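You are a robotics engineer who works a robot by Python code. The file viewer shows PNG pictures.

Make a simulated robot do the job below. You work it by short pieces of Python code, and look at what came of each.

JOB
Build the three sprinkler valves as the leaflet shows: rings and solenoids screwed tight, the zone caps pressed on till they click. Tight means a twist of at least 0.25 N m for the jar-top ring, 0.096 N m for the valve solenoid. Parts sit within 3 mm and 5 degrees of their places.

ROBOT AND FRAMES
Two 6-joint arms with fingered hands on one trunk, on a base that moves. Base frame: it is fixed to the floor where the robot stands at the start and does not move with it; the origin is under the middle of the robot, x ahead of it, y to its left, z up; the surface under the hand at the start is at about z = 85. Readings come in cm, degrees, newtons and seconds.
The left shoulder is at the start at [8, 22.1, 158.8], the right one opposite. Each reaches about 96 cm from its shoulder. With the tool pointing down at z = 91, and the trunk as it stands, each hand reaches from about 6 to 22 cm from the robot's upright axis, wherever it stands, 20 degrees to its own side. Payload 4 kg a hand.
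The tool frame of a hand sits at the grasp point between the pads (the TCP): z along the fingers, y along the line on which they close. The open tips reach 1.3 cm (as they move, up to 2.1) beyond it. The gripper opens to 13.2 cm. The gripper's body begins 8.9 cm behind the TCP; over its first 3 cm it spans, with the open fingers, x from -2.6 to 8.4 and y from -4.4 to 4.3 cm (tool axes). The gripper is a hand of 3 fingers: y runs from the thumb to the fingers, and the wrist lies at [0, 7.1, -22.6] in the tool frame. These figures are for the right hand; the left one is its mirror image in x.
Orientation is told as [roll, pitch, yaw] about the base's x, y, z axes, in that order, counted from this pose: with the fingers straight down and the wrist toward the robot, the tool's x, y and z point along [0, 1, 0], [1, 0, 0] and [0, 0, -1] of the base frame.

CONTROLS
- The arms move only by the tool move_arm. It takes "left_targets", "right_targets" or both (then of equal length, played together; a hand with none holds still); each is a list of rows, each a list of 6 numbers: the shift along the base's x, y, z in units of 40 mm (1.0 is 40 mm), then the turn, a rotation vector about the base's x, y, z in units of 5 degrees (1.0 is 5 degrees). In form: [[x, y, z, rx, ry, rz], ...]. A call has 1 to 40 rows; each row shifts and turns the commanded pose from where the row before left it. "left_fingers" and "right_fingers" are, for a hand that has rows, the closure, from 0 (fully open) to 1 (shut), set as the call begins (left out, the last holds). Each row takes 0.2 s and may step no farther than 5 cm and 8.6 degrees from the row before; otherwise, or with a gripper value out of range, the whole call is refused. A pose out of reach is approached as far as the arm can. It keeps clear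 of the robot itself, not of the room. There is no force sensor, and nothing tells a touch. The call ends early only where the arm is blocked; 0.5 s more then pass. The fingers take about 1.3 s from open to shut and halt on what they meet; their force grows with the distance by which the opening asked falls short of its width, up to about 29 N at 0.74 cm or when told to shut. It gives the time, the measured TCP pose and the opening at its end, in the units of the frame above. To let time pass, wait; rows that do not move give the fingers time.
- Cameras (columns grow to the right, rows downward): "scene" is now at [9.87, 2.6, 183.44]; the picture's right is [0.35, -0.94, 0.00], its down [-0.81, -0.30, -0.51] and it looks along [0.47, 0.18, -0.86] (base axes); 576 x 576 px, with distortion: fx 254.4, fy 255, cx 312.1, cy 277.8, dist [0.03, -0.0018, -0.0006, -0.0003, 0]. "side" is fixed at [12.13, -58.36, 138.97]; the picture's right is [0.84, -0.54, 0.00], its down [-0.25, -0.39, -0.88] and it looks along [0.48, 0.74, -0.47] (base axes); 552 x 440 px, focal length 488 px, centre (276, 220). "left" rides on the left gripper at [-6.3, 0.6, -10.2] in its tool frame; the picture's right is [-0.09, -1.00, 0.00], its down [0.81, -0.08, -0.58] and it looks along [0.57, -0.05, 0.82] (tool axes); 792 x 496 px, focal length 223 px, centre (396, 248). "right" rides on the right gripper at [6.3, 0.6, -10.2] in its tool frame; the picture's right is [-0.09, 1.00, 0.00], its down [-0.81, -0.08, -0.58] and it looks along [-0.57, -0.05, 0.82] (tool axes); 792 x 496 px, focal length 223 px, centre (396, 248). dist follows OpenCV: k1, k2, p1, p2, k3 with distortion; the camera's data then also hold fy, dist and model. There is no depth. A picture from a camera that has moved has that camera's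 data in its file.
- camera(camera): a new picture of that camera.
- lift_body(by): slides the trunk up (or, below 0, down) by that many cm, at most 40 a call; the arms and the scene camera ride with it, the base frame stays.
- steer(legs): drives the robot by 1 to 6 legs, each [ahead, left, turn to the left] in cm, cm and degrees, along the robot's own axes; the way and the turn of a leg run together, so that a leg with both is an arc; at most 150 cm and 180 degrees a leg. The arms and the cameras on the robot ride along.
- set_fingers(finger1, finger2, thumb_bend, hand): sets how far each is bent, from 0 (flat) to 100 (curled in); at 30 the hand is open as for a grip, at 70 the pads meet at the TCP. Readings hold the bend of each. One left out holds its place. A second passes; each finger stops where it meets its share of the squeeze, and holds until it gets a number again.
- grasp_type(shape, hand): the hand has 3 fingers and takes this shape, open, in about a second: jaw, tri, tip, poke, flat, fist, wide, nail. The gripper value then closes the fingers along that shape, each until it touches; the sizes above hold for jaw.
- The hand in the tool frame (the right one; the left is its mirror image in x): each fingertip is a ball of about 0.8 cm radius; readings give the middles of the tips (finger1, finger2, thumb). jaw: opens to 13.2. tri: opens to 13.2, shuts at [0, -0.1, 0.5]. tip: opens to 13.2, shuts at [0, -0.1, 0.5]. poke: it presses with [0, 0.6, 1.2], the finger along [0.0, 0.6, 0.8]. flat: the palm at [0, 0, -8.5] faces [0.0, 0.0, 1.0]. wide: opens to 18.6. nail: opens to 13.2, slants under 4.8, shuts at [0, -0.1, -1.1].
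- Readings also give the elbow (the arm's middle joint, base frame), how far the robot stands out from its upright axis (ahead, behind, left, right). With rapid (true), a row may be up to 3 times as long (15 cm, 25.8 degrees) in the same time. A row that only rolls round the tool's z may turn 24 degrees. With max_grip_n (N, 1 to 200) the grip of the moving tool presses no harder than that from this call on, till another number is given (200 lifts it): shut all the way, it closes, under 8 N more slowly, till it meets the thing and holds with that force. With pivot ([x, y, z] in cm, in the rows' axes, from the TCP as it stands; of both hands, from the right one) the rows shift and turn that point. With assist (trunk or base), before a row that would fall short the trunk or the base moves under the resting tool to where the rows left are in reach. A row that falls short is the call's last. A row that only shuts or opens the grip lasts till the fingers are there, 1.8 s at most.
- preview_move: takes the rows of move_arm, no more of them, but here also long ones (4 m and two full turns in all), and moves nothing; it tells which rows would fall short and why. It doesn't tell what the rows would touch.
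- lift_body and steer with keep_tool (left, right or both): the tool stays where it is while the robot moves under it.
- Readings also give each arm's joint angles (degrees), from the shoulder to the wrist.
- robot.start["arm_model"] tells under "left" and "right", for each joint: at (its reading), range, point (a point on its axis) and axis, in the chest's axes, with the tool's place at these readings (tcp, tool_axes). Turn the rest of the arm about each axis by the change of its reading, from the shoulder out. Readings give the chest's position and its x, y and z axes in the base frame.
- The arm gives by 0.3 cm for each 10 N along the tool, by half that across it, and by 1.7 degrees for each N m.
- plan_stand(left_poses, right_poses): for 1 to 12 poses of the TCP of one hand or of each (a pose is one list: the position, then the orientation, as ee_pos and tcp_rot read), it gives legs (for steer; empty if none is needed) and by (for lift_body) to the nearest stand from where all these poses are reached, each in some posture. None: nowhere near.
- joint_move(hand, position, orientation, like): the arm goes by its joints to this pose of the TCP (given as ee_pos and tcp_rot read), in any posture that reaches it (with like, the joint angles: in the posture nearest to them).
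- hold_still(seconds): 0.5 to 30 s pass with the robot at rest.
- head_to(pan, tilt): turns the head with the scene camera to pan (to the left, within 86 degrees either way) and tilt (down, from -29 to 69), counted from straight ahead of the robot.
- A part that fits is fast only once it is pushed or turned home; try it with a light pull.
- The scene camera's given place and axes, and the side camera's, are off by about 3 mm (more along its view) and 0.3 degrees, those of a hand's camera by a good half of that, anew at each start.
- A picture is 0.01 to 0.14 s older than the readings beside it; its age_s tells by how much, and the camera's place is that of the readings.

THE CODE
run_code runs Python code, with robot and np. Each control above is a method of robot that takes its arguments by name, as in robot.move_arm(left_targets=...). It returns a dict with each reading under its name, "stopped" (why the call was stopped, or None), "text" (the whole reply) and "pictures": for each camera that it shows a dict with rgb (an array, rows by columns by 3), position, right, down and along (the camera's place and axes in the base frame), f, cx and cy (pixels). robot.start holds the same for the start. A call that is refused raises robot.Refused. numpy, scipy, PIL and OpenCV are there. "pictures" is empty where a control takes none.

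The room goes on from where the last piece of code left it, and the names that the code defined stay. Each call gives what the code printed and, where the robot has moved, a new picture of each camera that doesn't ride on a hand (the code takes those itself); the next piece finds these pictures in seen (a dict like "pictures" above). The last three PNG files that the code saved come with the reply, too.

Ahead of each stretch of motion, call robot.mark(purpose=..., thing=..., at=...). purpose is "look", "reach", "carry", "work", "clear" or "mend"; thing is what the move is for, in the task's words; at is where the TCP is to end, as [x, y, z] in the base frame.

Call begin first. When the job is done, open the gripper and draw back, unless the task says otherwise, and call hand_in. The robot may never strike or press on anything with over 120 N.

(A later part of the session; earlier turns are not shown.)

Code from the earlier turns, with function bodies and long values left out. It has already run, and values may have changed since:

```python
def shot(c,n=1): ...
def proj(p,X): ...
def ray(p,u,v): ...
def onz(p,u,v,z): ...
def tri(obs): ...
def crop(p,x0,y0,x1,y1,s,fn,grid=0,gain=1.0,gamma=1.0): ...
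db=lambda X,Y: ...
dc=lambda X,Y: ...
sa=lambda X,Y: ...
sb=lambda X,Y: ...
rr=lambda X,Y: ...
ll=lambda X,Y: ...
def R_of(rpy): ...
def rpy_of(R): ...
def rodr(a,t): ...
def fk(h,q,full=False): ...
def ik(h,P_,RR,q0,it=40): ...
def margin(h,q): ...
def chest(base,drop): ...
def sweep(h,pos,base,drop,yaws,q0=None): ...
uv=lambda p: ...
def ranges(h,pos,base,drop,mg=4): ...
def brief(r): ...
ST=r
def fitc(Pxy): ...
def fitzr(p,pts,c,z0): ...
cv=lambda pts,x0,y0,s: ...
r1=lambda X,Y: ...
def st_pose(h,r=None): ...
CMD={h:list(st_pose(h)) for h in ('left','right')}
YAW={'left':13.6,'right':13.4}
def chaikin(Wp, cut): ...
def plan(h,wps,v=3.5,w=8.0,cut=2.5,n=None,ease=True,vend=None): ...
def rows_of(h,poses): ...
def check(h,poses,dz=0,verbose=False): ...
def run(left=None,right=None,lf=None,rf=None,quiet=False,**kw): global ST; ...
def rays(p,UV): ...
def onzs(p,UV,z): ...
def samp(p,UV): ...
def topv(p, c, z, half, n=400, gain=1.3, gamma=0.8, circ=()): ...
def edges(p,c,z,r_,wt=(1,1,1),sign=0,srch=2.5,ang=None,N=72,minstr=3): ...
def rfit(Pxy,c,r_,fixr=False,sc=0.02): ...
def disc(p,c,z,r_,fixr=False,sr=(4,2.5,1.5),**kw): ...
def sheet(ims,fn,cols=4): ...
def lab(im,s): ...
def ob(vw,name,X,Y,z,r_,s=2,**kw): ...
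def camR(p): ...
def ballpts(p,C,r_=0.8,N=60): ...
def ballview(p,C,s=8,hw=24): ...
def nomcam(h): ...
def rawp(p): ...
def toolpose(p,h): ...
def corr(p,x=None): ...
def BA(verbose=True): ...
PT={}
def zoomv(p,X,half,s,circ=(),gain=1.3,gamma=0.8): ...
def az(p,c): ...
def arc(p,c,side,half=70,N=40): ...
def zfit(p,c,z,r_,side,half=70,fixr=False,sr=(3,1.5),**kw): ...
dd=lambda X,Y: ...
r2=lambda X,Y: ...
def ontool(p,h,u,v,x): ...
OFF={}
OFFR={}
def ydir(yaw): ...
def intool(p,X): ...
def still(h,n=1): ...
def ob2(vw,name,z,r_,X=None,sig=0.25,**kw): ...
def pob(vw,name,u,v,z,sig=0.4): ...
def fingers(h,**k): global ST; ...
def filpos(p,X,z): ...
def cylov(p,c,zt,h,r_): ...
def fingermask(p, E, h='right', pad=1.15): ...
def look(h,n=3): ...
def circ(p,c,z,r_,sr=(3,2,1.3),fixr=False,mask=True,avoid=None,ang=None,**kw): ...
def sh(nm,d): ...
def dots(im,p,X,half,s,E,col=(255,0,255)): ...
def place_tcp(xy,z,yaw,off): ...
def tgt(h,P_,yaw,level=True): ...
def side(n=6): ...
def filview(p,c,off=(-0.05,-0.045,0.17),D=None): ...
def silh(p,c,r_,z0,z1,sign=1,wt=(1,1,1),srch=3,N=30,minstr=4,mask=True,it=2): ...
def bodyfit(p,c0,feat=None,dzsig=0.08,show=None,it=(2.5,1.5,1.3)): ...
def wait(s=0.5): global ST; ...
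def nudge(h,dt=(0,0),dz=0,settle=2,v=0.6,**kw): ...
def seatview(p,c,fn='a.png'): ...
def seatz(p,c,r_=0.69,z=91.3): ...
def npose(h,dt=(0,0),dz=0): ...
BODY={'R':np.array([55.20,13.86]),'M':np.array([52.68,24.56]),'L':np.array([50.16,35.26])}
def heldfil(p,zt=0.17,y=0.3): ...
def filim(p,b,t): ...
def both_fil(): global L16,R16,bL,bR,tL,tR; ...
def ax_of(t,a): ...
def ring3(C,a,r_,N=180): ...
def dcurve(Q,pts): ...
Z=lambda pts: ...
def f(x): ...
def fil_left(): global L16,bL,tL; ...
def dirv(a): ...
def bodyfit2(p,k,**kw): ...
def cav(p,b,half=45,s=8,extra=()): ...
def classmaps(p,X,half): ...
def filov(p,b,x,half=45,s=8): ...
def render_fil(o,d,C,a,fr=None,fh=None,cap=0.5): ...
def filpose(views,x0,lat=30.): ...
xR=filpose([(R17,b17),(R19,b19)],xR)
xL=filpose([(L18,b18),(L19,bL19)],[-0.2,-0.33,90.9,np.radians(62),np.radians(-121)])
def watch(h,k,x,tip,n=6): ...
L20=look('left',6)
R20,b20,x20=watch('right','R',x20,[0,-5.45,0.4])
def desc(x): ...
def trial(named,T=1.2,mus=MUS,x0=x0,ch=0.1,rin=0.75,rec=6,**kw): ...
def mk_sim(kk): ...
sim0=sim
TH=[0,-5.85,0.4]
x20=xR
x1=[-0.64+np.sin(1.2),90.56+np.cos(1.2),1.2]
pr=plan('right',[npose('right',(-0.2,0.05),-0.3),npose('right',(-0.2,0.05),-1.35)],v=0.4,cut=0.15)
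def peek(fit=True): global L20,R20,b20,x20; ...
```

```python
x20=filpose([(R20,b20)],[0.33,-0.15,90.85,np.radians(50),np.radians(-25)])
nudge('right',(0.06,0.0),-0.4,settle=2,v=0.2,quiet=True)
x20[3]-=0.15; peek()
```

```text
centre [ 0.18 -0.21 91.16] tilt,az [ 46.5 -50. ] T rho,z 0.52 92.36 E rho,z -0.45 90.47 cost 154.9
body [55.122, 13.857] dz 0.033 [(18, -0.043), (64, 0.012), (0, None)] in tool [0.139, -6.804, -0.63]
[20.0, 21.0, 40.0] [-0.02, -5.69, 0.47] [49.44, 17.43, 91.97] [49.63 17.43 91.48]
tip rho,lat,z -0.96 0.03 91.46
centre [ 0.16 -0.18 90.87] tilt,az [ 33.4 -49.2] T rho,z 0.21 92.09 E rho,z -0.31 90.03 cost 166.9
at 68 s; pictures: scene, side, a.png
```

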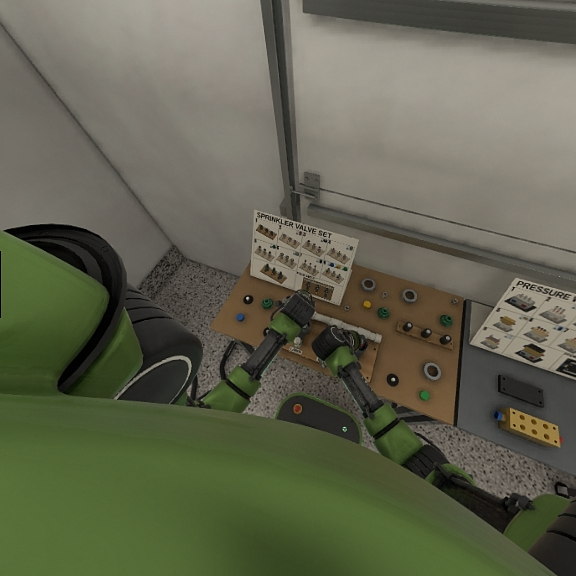

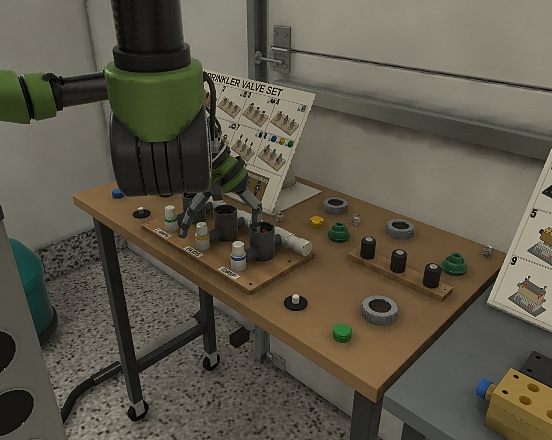

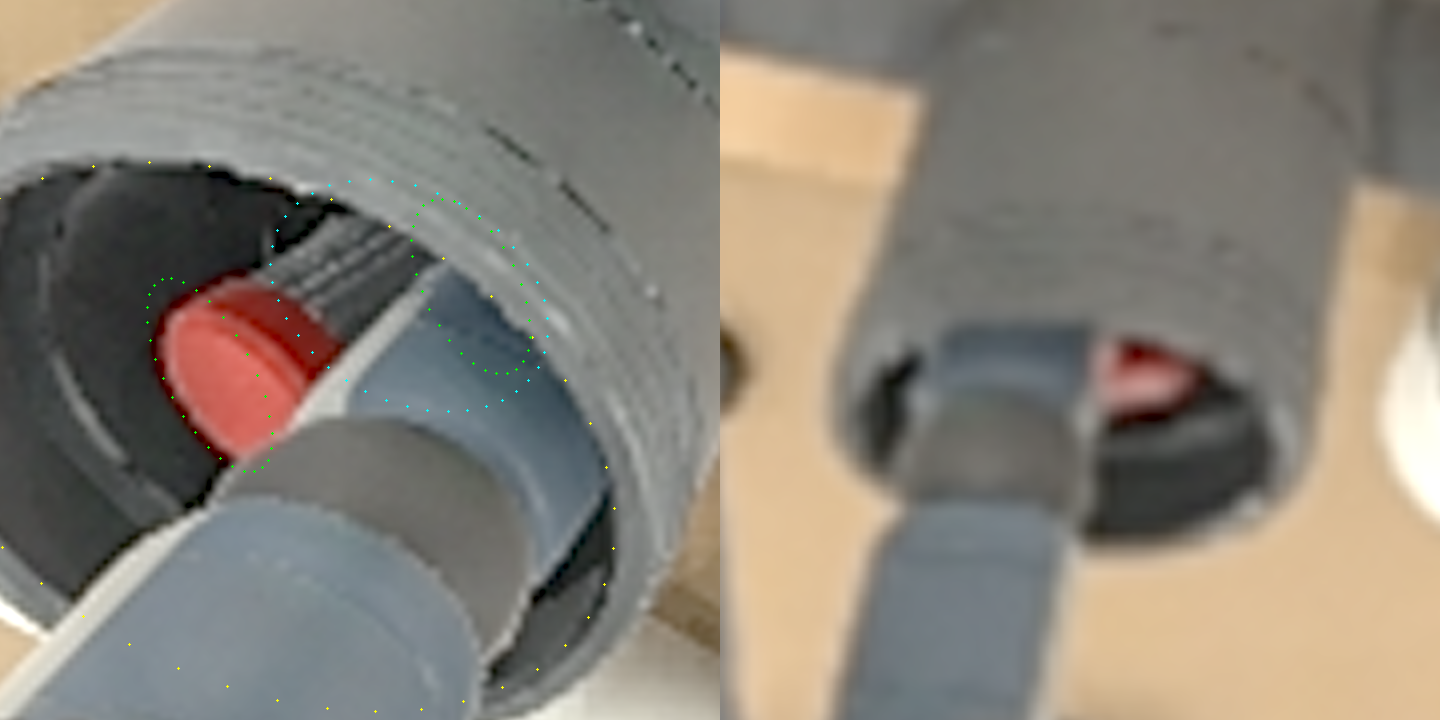

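```python
pr=plan('right',[npose('right',(0,0),-0.2)],v=0.2); run(right=pr+[pr[-1]],quiet=True)
Rq=look('right',4); bq=bodyfit2(Rq,'R'); imq=cav(Rq,bq)
pr=plan('right',[npose('right',(0,0.05),1.0),npose('right',(0,0.3),2.0),npose('right',(0,0.3),2.9)],v=0.4,cut=0.3)
run(right=pr+[pr[-1]],quiet=True)
x20=[0.3,-0.2,90.85,np.radians(42),np.radians(-35)]; peek()
sheet([imq,filov(R20,b20,x20)],'b.png',2)
```

```text
body [55.229, 13.745] dz 0.049 [(18, -0.046), (65, 0.018), (3, 0.04)] in tool [0.174, -6.822, -0.762]
body [55.135, 13.864] dz -0.019 [(20, -0.009), (72, 0.002), (2, 0.015)] in tool [0.084, -7.057, 1.759]
[20.0, 21.0, 40.0] [-0.04, -5.79, 0.5] [49.06, 17.51, 94.24] [49.38 17.58 94.18]
tip rho,lat,z -1.21 -0.07 93.86
centre [ 0.26 -0.24 91.02] tilt,az [ 38.2 -42.1] T rho,z 0.42 92.24 E rho,z -0.27 90.23 cost 81.8
at 71 s; pictures: scene, side, a.png, b.png
```

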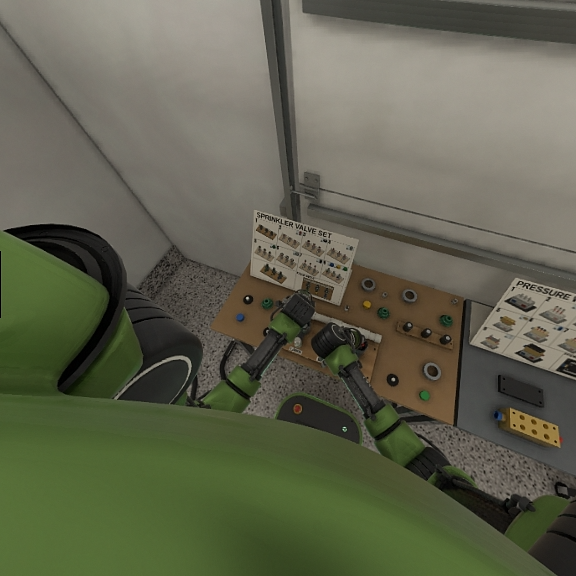

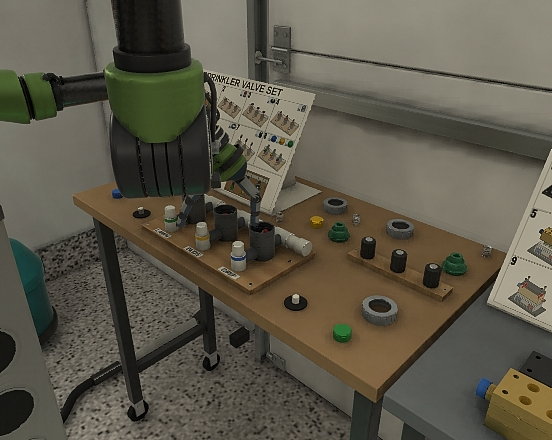

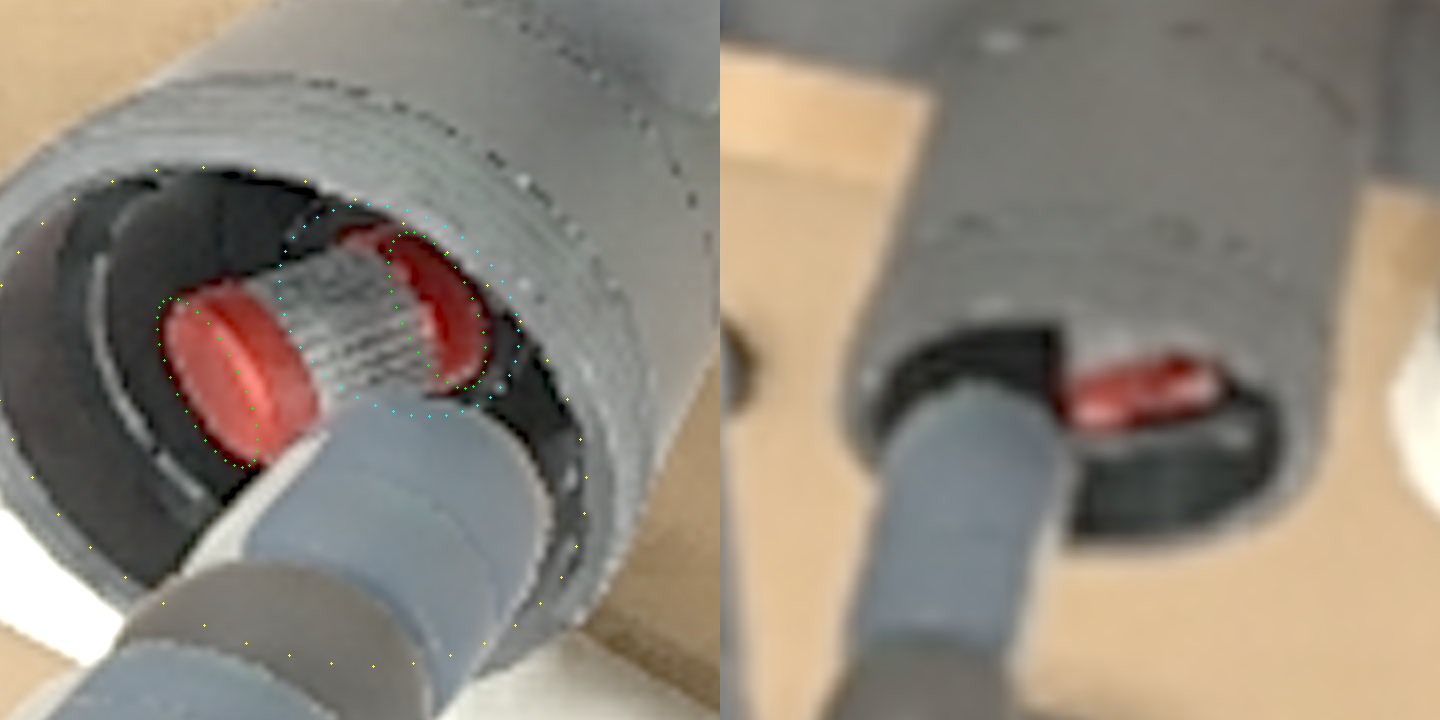

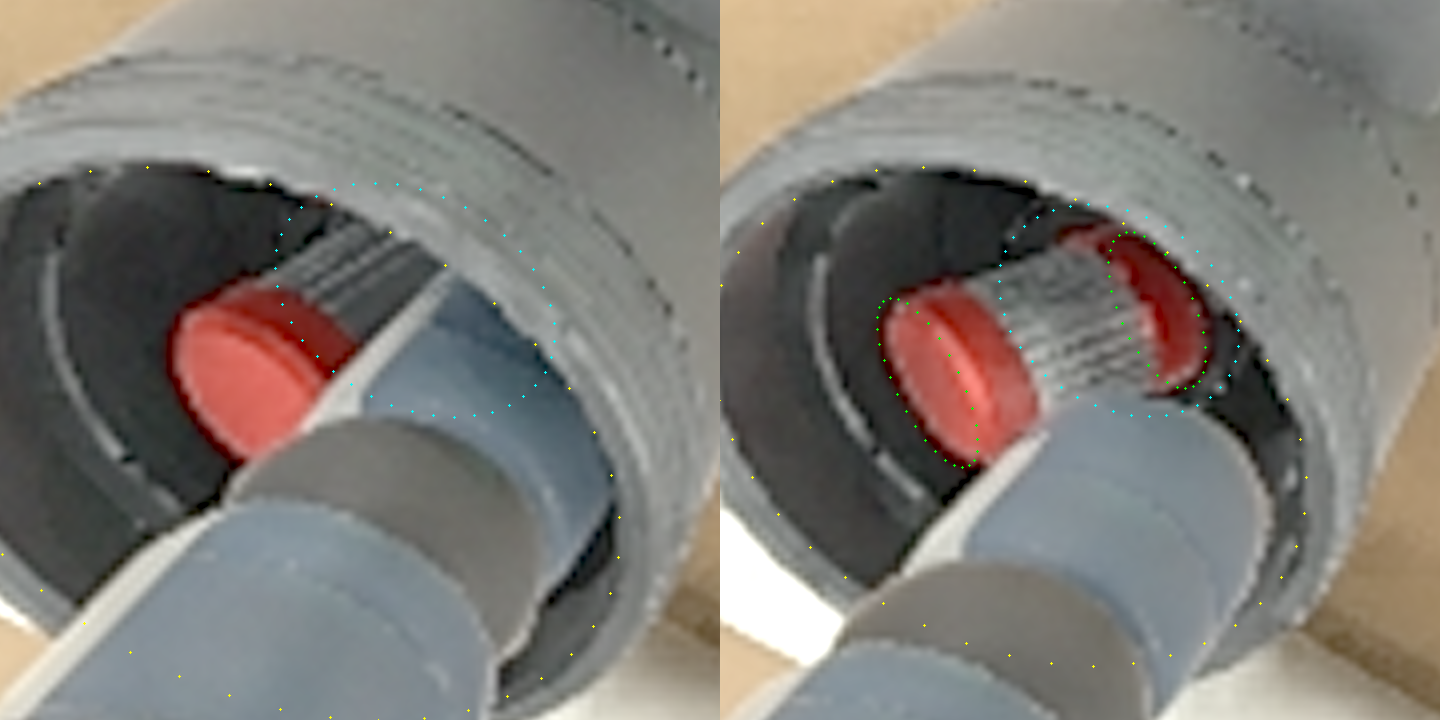

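```python
def bpose(h,d): e=rpy_of(CMD[h][1]); return (*(CMD[h][0]+np.array(d,float)),YAW[h],e[0],e[1])
pr=plan('right',[bpose('right',[1.87,-1.46,-0.2]),bpose('right',[1.87,-1.46,-1.15])],v=0.8,cut=0.4)
run(right=pr+[pr[-1]]*2,quiet=True); peek()
```

```text
body [55.182, 13.893] dz -0.023 [(18, -0.006), (75, -0.004), (3, 0.023)] in tool [-0.094, -4.712, 0.723]
[20.0, 21.0, 40.0] [-0.04, -5.79, 0.5] [51.15, 16.22, 93.2] [51.25 16.12 93.03]
tip rho,lat,z 1.14 0.05 92.82
centre [ 0.29 -0.22 90.9 ] tilt,az [ 40.1 -37.1] T rho,z 0.47 92.11 E rho,z -0.28 90.13 cost 71.5
at 72 s; pictures: scene, side, a.png
```

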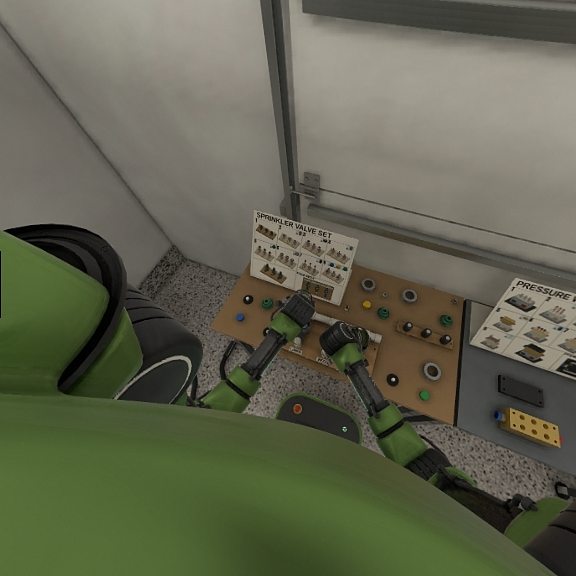

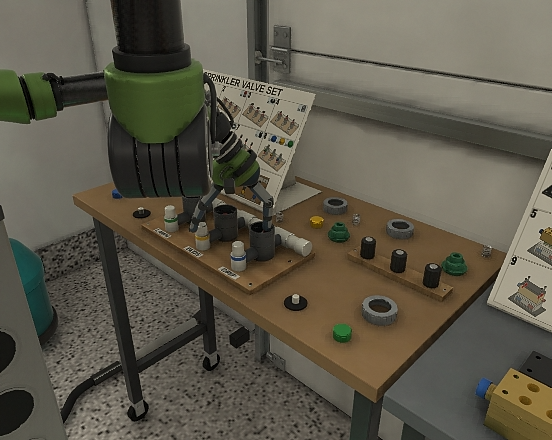

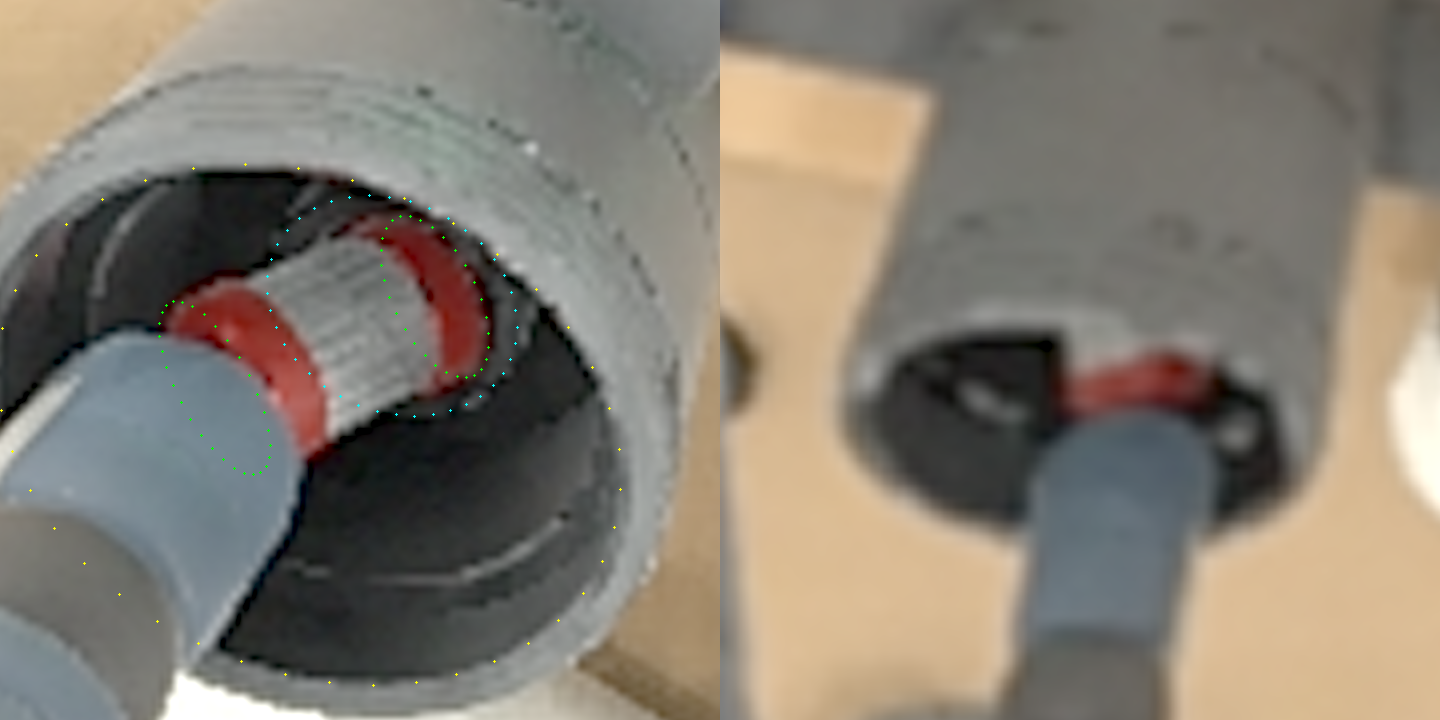

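```python
u=dirv(143)
pr=plan('right',[bpose('right',[0,0,-0.22]),bpose('right',0.8*u+[0,0,-0.22])],v=0.25,cut=0.05)
run(right=pr+[pr[-1]]*2,quiet=True); x20=[0.15,-0.1,90.85,np.radians(22),np.radians(-37)]; peek()
```

```text
body [55.162, 13.841] dz -0.048 [(19, -0.015), (79, 0.003), (0, None)] in tool [-0.103, -5.488, 0.478]
[20.0, 21.0, 40.0] [0.04, -5.85, 0.47] [50.5, 16.65, 92.97] [50.61 16.6  92.81]
tip rho,lat,z 0.37 -0.06 92.58
centre [ 0.6   0.05 90.35] tilt,az [-34.4   5. ] T rho,z 0.62 91.57 E rho,z 1.17 89.53 cost 24.9
at 74 s; pictures: scene, side, a.png
```

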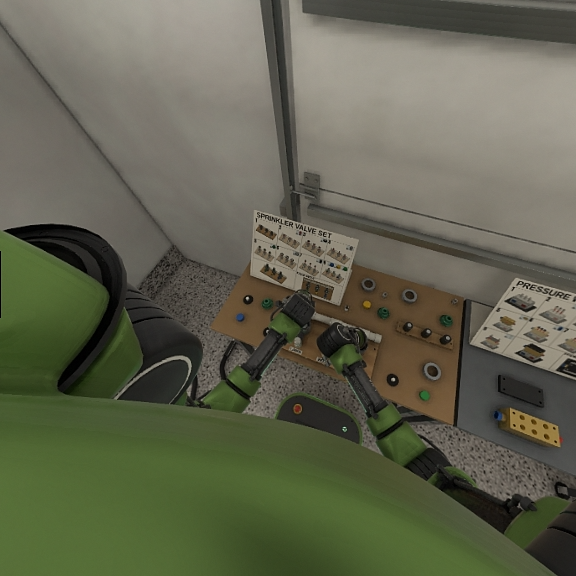

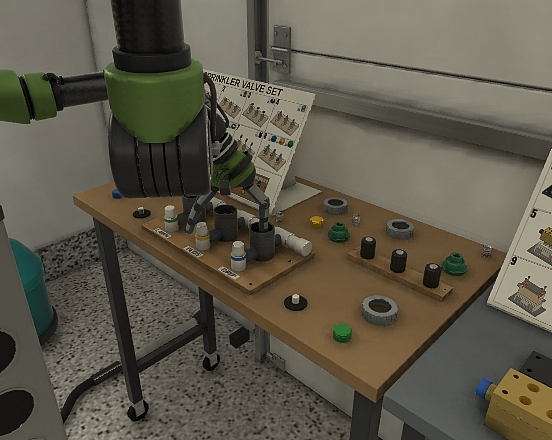

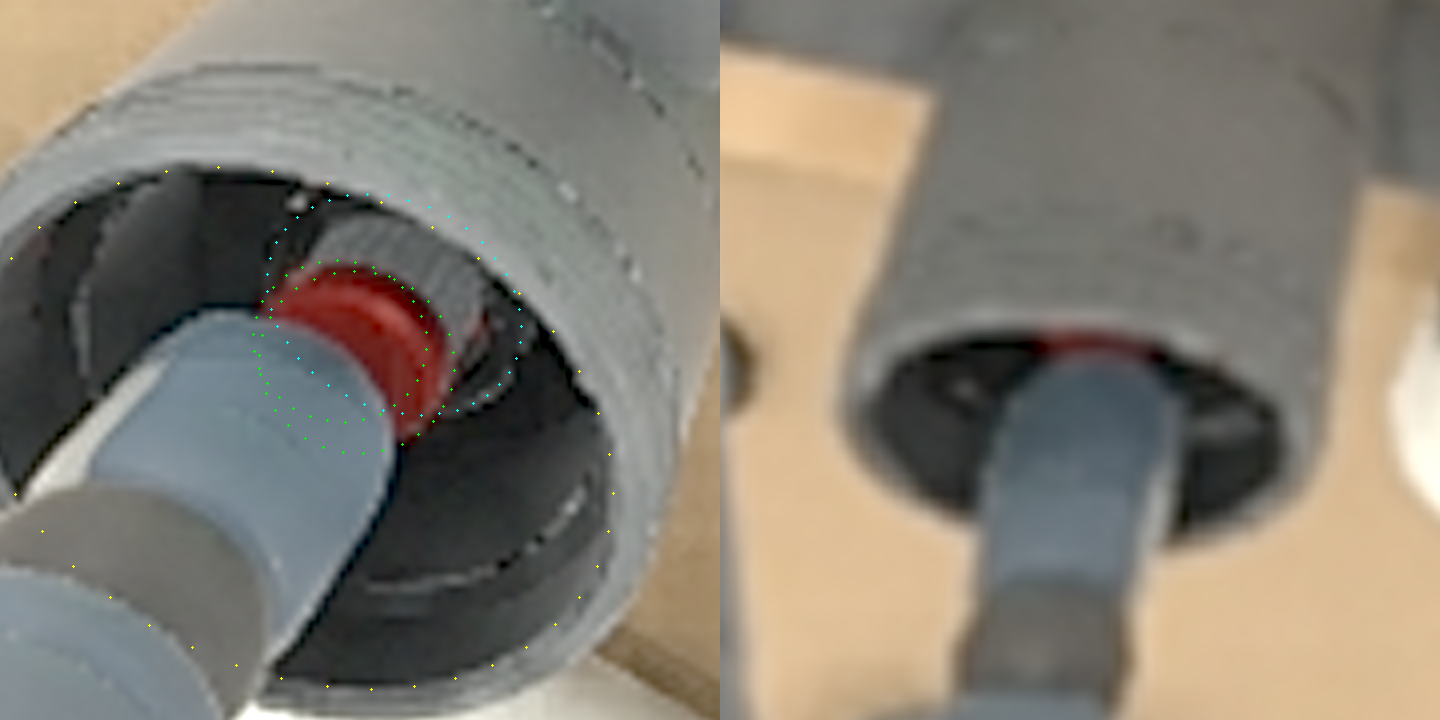

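```python
robot.mark(purpose='clear',thing='filter screen',at=(R20['tcp']+[2.5,-1.5,3]).tolist())
pr=plan('right',[bpose('right',[0,0,2.0]),bpose('right',[3.0,-1.8,3.2])],v=1.5,cut=0.8)
run(right=pr,quiet=True)
R21=look('right',8); b21=bodyfit2(R21,'R'); L21=look('left',8)
def upview(p,b,half=45,s=8):
    return cav(p,b,half,s,[(b['c'],91.36+b['dz'],0.68,(0,255,0))])
print(seatz(R21,b21['c']))
bM=bodyfit2(L21,'M')
sheet([upview(R21,b21),upview(L21,bM,30,12)],'a.png',2)
```

```text
body [55.253, 13.851] dz -0.015 [(21, -0.005), (83, -0.005), (21, 0.008)] in tool [-0.181, -2.161, 3.502]
((np.float64(91.254), 0.69, 37, 0.023), array([ 0.04, -0.04]), np.float64(0.6465832129436178))
body [52.692, 24.558] dz 0.204 [(22, 0.01), (88, -0.0), (6, -0.028)] in tool [10.701, 3.381, 4.29]
at 76 s; pictures: scene, side, a.png
```

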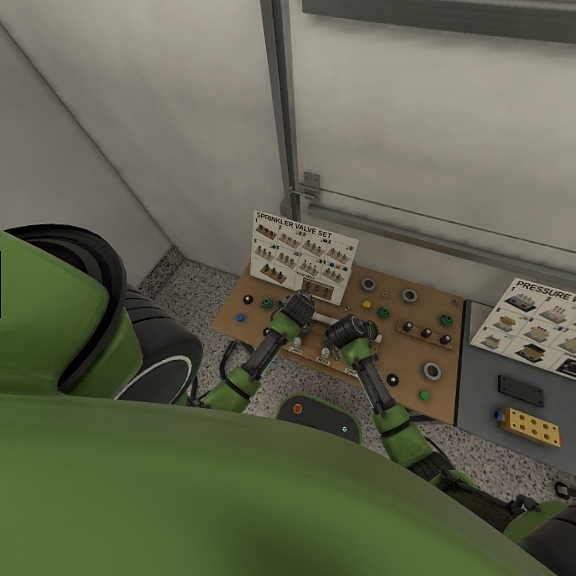

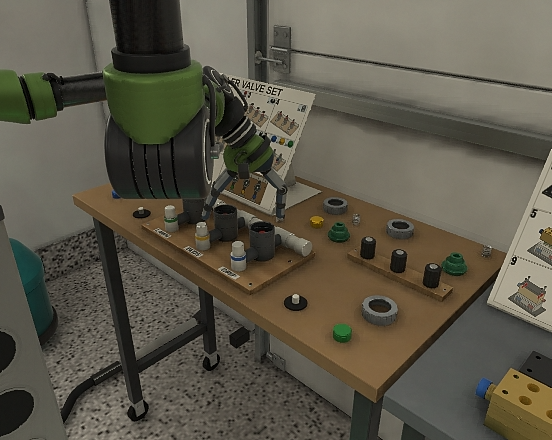

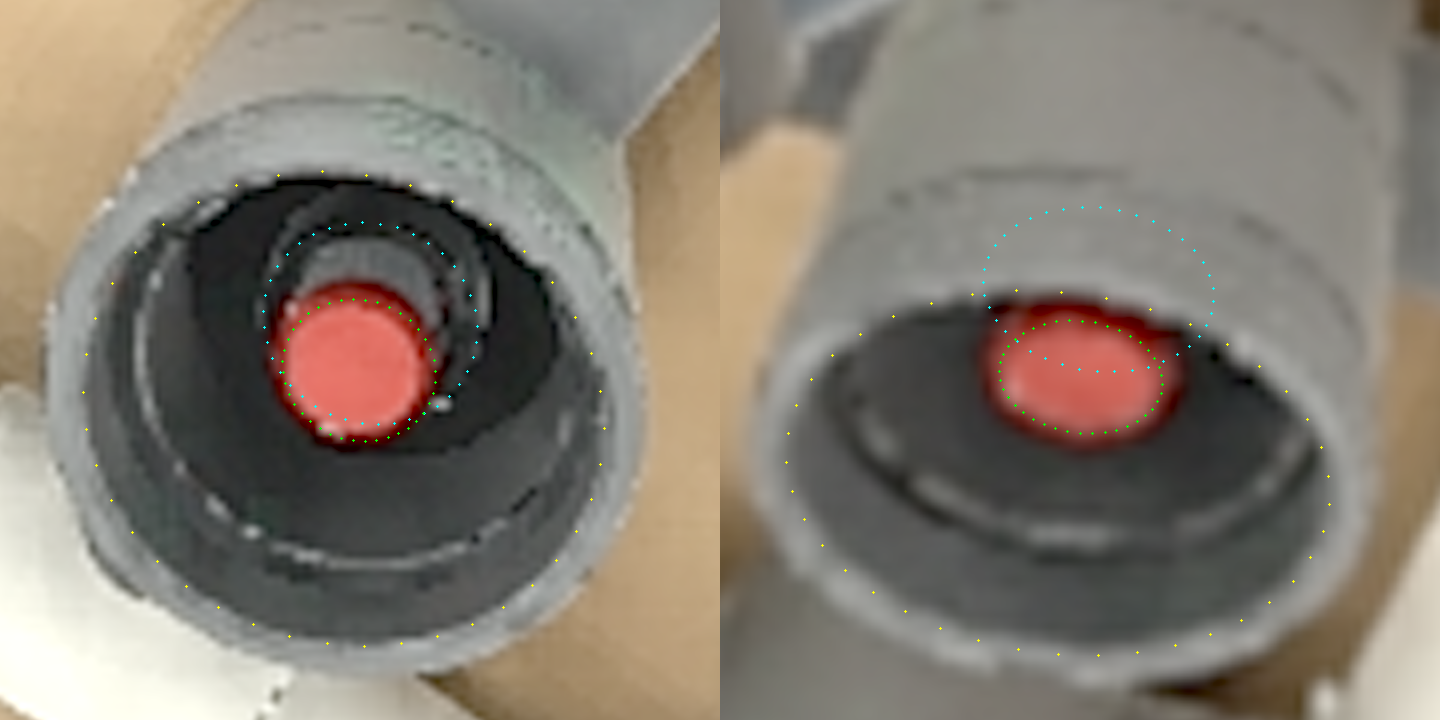

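```python
yL=-151.5; TH=[0,-5.85,0.4]
th=np.array([*BODY['L'],93.3])+0.95*dirv(58); g=th-R_of([0,0,yL])@TH
print(OFF,OFFR); OFF['left']=np.array([0.05,0.0,0.2]); OFF['right']=np.array([-0.15,-0.08,0.18])
pl=plan('left',[tgt('left',g+[0,0,2],yL),tgt('left',g,yL)],v=1.5,cut=1.5)
yw=160; gR=np.array([*PT['diaR'][:2],86.6-0.38+0.47])-0.25*ydir(yw)
pr=plan('right',[tgt('right',gR+[0.5,3,9],yw-2),tgt('right',gR+[0,0,4],yw)],v=3,cut=3)
print(check('left',pl),check('right',pr),len(pl),len(pr))
robot.mark(purpose='mend',thing='toppled filter screen',at=g.tolist())
run(pl,pr,lf=0.25,rf=0.82,quiet=True); print(ST['left_fingertips'],ST['right_bend'])
def peekL(x=None):
    global L20,b20,x20
    L20=look('left',6); b20=bodyfit2(L20,'L'); print(ST['left_bend'],ST['left_ee_pos'],CMD['left'][0])
    t=L20['tcp']+L20['Rt']@np.array(TH)-[*b20['c'],b20['dz']]; u=dirv(AZ); print('tip rho,lat,z',round(t@u,2),round(t@np.array([-u[1],u[0],0]),2),round(t[2],2))
    if x is not None: x20=filpose([(L20,b20)],x)
    sheet([filov(L20,b20,x20) if x is not None else upview(L20,b20)],'a.png',1); return t
AZ=-122; t=peekL(xL)
```

```text
{'right': array([-0.32, -0.01, -0.03]), 'left': array([0.12, 0.05, 0.39])} {'right': array([-0.03,  0.27,  0.12]), 'left': array([ 0.02, -0.23,  0.03])}
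((np.float64(28.1), 0, array([ -15.,  -19.,  110.,  -22.,  -57., -144.])), array([ -20.,  -25.,  109.,  -27.,  -54., -135.])) ((np.float64(26.8), 0, array([-42.,  -8.,  99., -40., -88., -95.])), array([ -19.,  -24.,  104.,  -37.,  -58., -114.])) 6 8
[[-1.15, 5.82, 0.58], [1.14, 5.68, 0.51], [-0.02, -5.81, 0.41]] [62.0, 62.0, 64.0]
body [50.222, 35.09] dz 0.106 [(28, -0.008), (81, 0.004), (15, 0.02)] in tool [0.358, -5.048, 1.121]
[40.0, 40.0, 40.0] [45.51, 33.21, 93.7] [45.47 33.27 93.5 ]
tip rho,lat,z -0.88 0.08 93.22
centre [-0.19 -0.3  90.98] tilt,az [  66.4 -121.8] T rho,z 0.99 92.02 E rho,z -0.56 90.58 cost 45.6
at 78 s; pictures: scene, side, a.png
```

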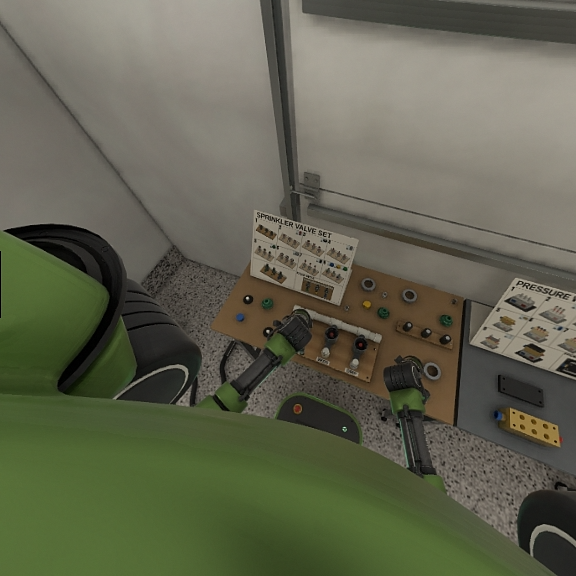

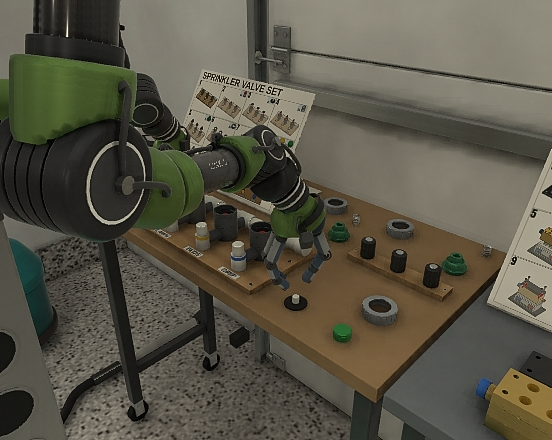

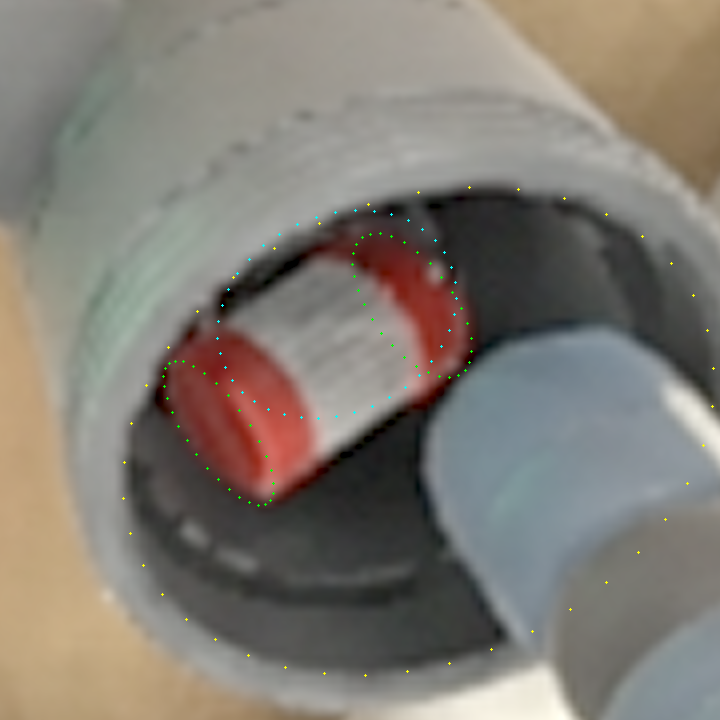

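```python
u=dirv(AZ); v_=np.array([-u[1],u[0],0]); d=-0.06*u-0.08*v_
pl=plan('left',[bpose('left',d+[0,0,-0.5]),bpose('left',d+[0,0,-1.55])],v=0.4,cut=0.15)
run(left=pl+[pl[-1]]*2,quiet=True); t=peekL()
```

```text
body [50.171, 35.273] dz 0.091 [(28, -0.006), (68, 0.0), (12, 0.018)] in tool [0.532, -5.06, -0.354]
[40.0, 40.0, 40.0] [45.52, 33.31, 92.05] [45.44 33.37 91.95]
tip rho,lat,z -0.95 -0.07 91.74
at 79 s; pictures: scene, side, a.png
```

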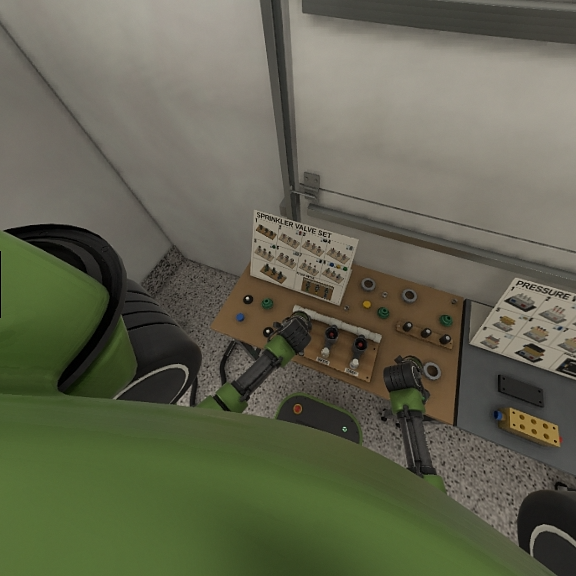

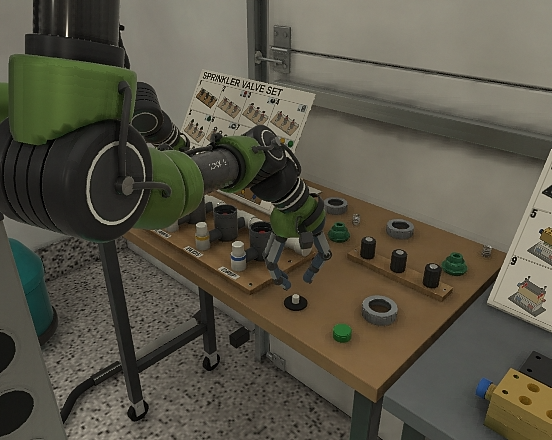

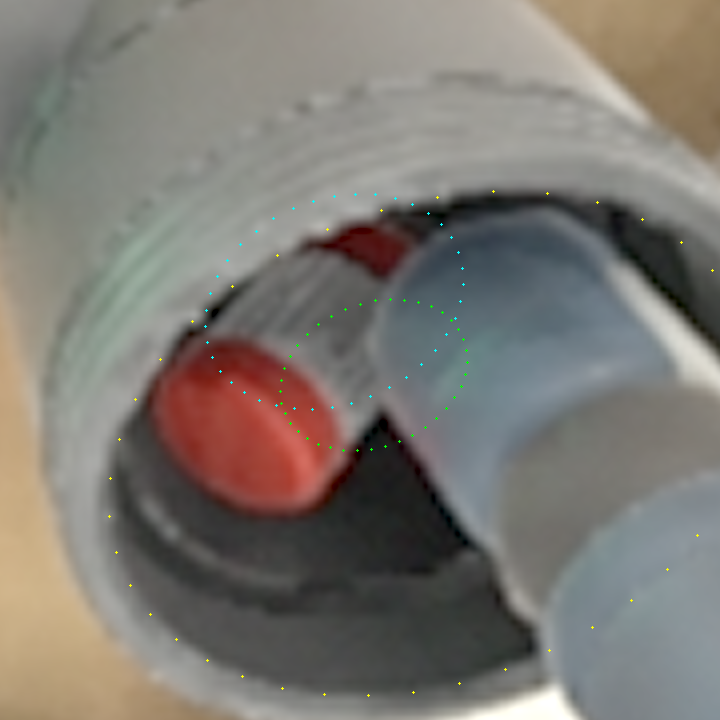

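```python
pl=plan('left',[bpose('left',0.04*v_+[0,0,-0.62])],v=0.2); run(left=pl+[pl[-1]]*2,quiet=True); t=peekL(); imq=upview(L20,b20)
up=92.35-t[2]+0.3
pl=plan('left',[bpose('left',-0.05*u+[0,0,up-0.1]),bpose('left',-0.25*u+[0,0,up+0.9]),bpose('left',-0.1*u+[0,0,up+1.3]),bpose('left',2.1*u+[0,0,up+1.2]),bpose('left',2.1*u+[0,0,up+0.7])],v=0.5,cut=0.3)
run(left=pl+[pl[-1]],quiet=True); t=peekL([-0.2,-0.3,90.9,np.radians(42),np.radians(-118)])
sheet([imq,filov(L20,b20,x20)],'a.png',2)
```

```text
body [50.112, 35.255] dz 0.08 [(28, -0.007), (68, -0.002), (10, 0.026)] in tool [0.519, -5.151, -0.574]
[40.0, 40.0, 40.0] [45.47, 33.23, 91.9] [45.47 33.35 91.33]
tip rho,lat,z -0.87 -0.1 91.53
body [50.205, 35.169] dz 0.111 [(22, -0.009), (71, 0.007), (10, 0.014)] in tool [-0.538, -6.935, 0.891]
[40.0, 40.0, 40.0] [44.27, 31.49, 93.39] [44.36 31.57 93.15]
tip rho,lat,z 1.21 -0.06 93.0
centre [-0.19 -0.33 90.8 ] tilt,az [  54.8 -119.8] T rho,z 0.8 91.95 E rho,z -0.43 90.22 cost 45.0
at 84 s; pictures: scene, side, a.png
```

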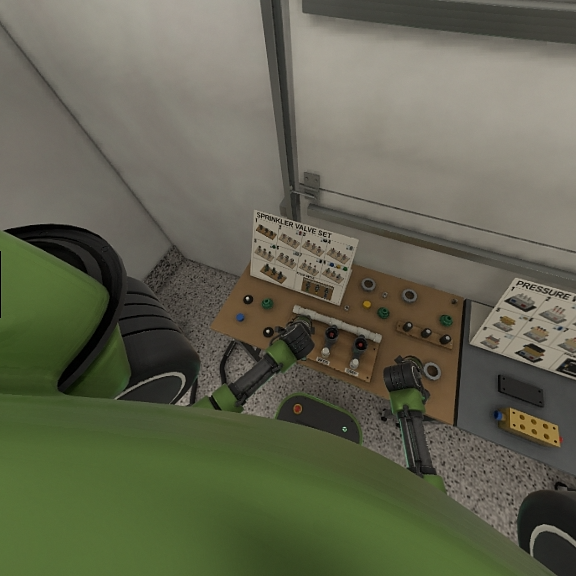

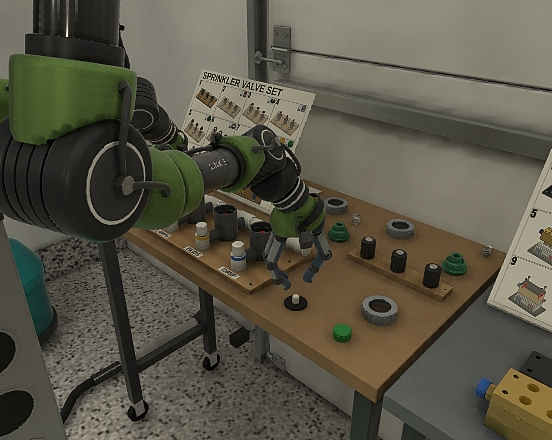

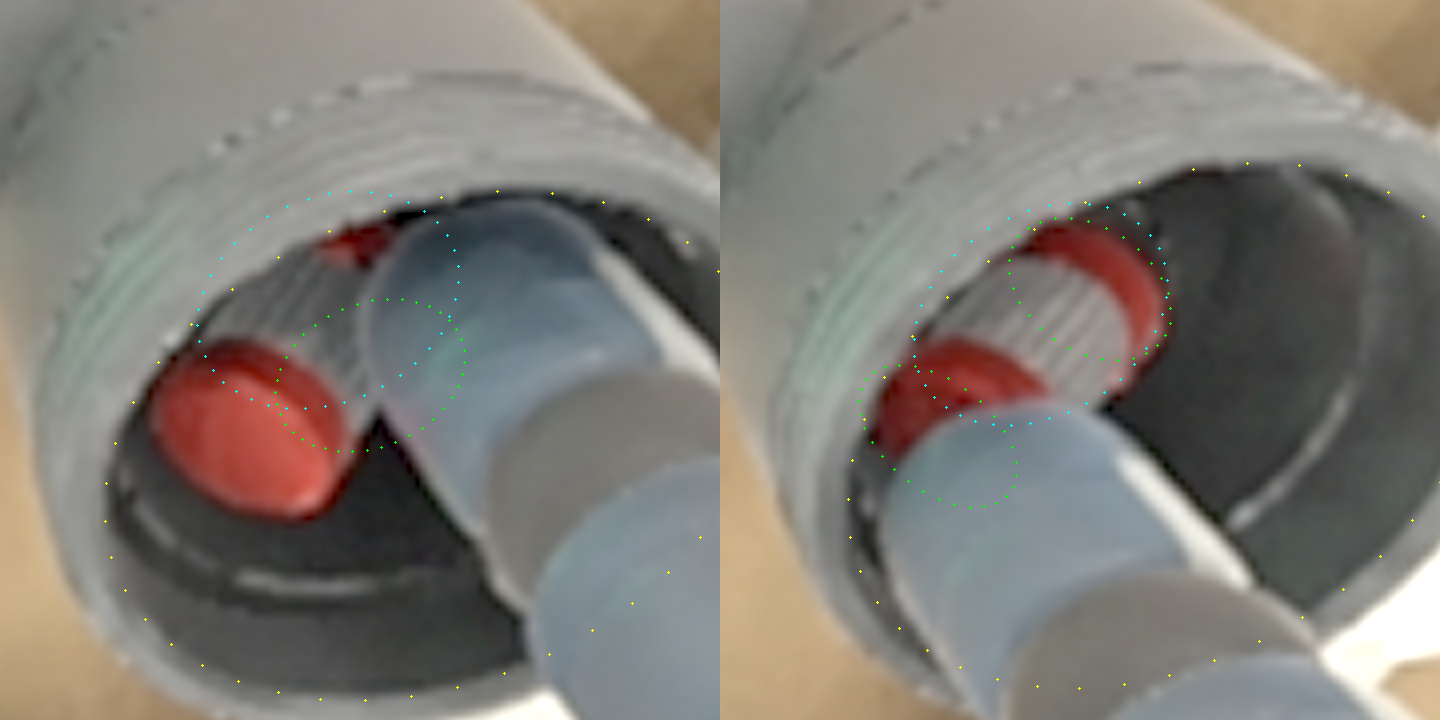

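```python
for kk in (4000.,1200.):
    sim=mk_sim(kk) if kk!=4000. else sim0
    print('k',kk)
    P0=[[0,1.3,93.0],[0.15,1.3,92.55]]
    o=trial({'flat':P0+[[0.9,0.1,92.55],[1.05,0.1,92.55],[1.15,0.1,93.5]],'rise':P0+[[0.4,0.9,92.72],[0.9,0.1,92.72],[1.05,0.1,92.72],[1.15,0.1,93.5]]},mus=[0.2,0.35,0.5,0.7],x0=[-0.38+np.sin(0.89),90.21+np.cos(0.89),0.89],rb=0.86)
sim=sim0
```

```text
k 4000.0
flat     mu 0.20 F  2.6 |   51/-0.40/90.19 |   34/-0.24/89.95 |   21/-0.13/89.78 |   -0/-0.03/89.40 |    0/-0.03/89.40 |   -0/-0.03/89.40
flat     mu 0.35 F  5.9 |   51/-0.40/90.19 |   41/-0.40/90.16 |   31/-0.37/90.09 |   22/-0.35/90.09 |   18/-0.35/90.10 |   55/-0.42/90.28
flat     mu 0.50 F  6.0 |   51/-0.39/90.19 |   41/-0.40/90.16 |   32/-0.39/90.11 |   23/-0.38/90.11 |   18/-0.37/90.12 |   53/-0.38/90.28
flat     mu 0.70 F  6.1 |   51/-0.39/90.19 |   41/-0.40/90.16 |   32/-0.39/90.13 |   23/-0.38/90.12 |   18/-0.38/90.13 |   53/-0.38/90.35
rise     mu 0.20 F  2.2 |   51/-0.40/90.20 |   40/-0.39/90.18 |   -5/ 0.06/89.55 |   -0/-0.04/89.40 |    0/-0.04/89.40 |    0/-0.04/89.40
rise     mu 0.35 F  4.0 |   50/-0.39/90.19 |   40/-0.39/90.18 |   31/-0.39/90.15 |   22/-0.38/90.15 |   17/-0.37/90.15 |   56/-0.42/90.33
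rise     mu 0.50 F  4.1 |   50/-0.39/90.19 |   40/-0.39/90.18 |   31/-0.39/90.16 |   22/-0.38/90.16 |   17/-0.38/90.16 |   55/-0.41/90.27
rise     mu 0.70 F  4.2 |   50/-0.39/90.19 |   40/-0.39/90.18 |   31/-0.39/90.17 |   22/-0.38/90.16 |   17/-0.38/90.16 |   55/-0.41/90.26
k 1200.0
flat     mu 0.20 F  1.1 |   50/-0.43/90.13 |   36/-0.28/89.91 |   23/-0.15/89.77 |    0/ 0.05/89.40 |    0/ 0.03/89.40 |    0/ 0.03/89.40
flat     mu 0.35 F  1.6 |   50/-0.42/90.14 |   40/-0.40/90.02 |   21/-0.14/89.77 |   -2/ 0.01/89.42 |   -0/ 0.02/89.40 |   -0/ 0.02/89.40
flat     mu 0.50 F  3.8 |   50/-0.41/90.14 |   41/-0.42/90.06 |   32/-0.41/89.98 |   23/-0.38/89.98 |   -0/-0.00/89.40 |   -0/-0.00/89.40
flat     mu 0.70 F  4.3 |   50/-0.41/90.15 |   41/-0.42/90.06 |   32/-0.42/90.00 |   23/-0.40/89.99 |   19/-0.38/90.00 |   52/-0.37/90.34
rise     mu 0.20 F  0.9 |   51/-0.42/90.18 |   36/-0.29/90.07 |   24/-0.14/89.91 |   -0/ 0.05/89.40 |   -0/ 0.05/89.40 |   -0/ 0.05/89.40
rise     mu 0.35 F  2.8 |   50/-0.41/90.17 |   40/-0.39/90.13 |   30/-0.37/90.08 |   21/-0.36/90.05 |   17/-0.35/90.06 |   56/-0.44/90.30
rise     mu 0.50 F  2.8 |   50/-0.40/90.17 |   40/-0.40/90.16 |   31/-0.39/90.10 |   22/-0.39/90.06 |   17/-0.38/90.07 |   56/-0.41/90.27
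rise     mu 0.70 F  2.9 |   50/-0.40/90.17 |   40/-0.40/90.16 |   31/-0.40/90.10 |   22/-0.39/90.07 |   18/-0.38/90.07 |   56/-0.43/90.33
at 84 s; pictures: none, as the robot has not moved
```

```python
u=dirv(-120)
pl=plan('left',[bpose('left',0.08*u+0.05*v_+[0,0,-0.47]),bpose('left',-0.95*u+0.05*v_+[0,0,-0.47])],v=0.25,cut=0.05)
run(left=pl+[pl[-1]]*2,quiet=True); t=peekL()
```

```text
body [50.181, 35.152] dz 0.189 [(25, -0.008), (76, 0.012), (10, 0.003)] in tool [-0.039, -6.017, 0.347]
[40.0, 40.0, 41.0] [44.97, 32.3, 92.91] [44.87 32.36 92.68]
tip rho,lat,z 0.16 -0.05 92.45
at 86 s; pictures: scene, side, a.png
```

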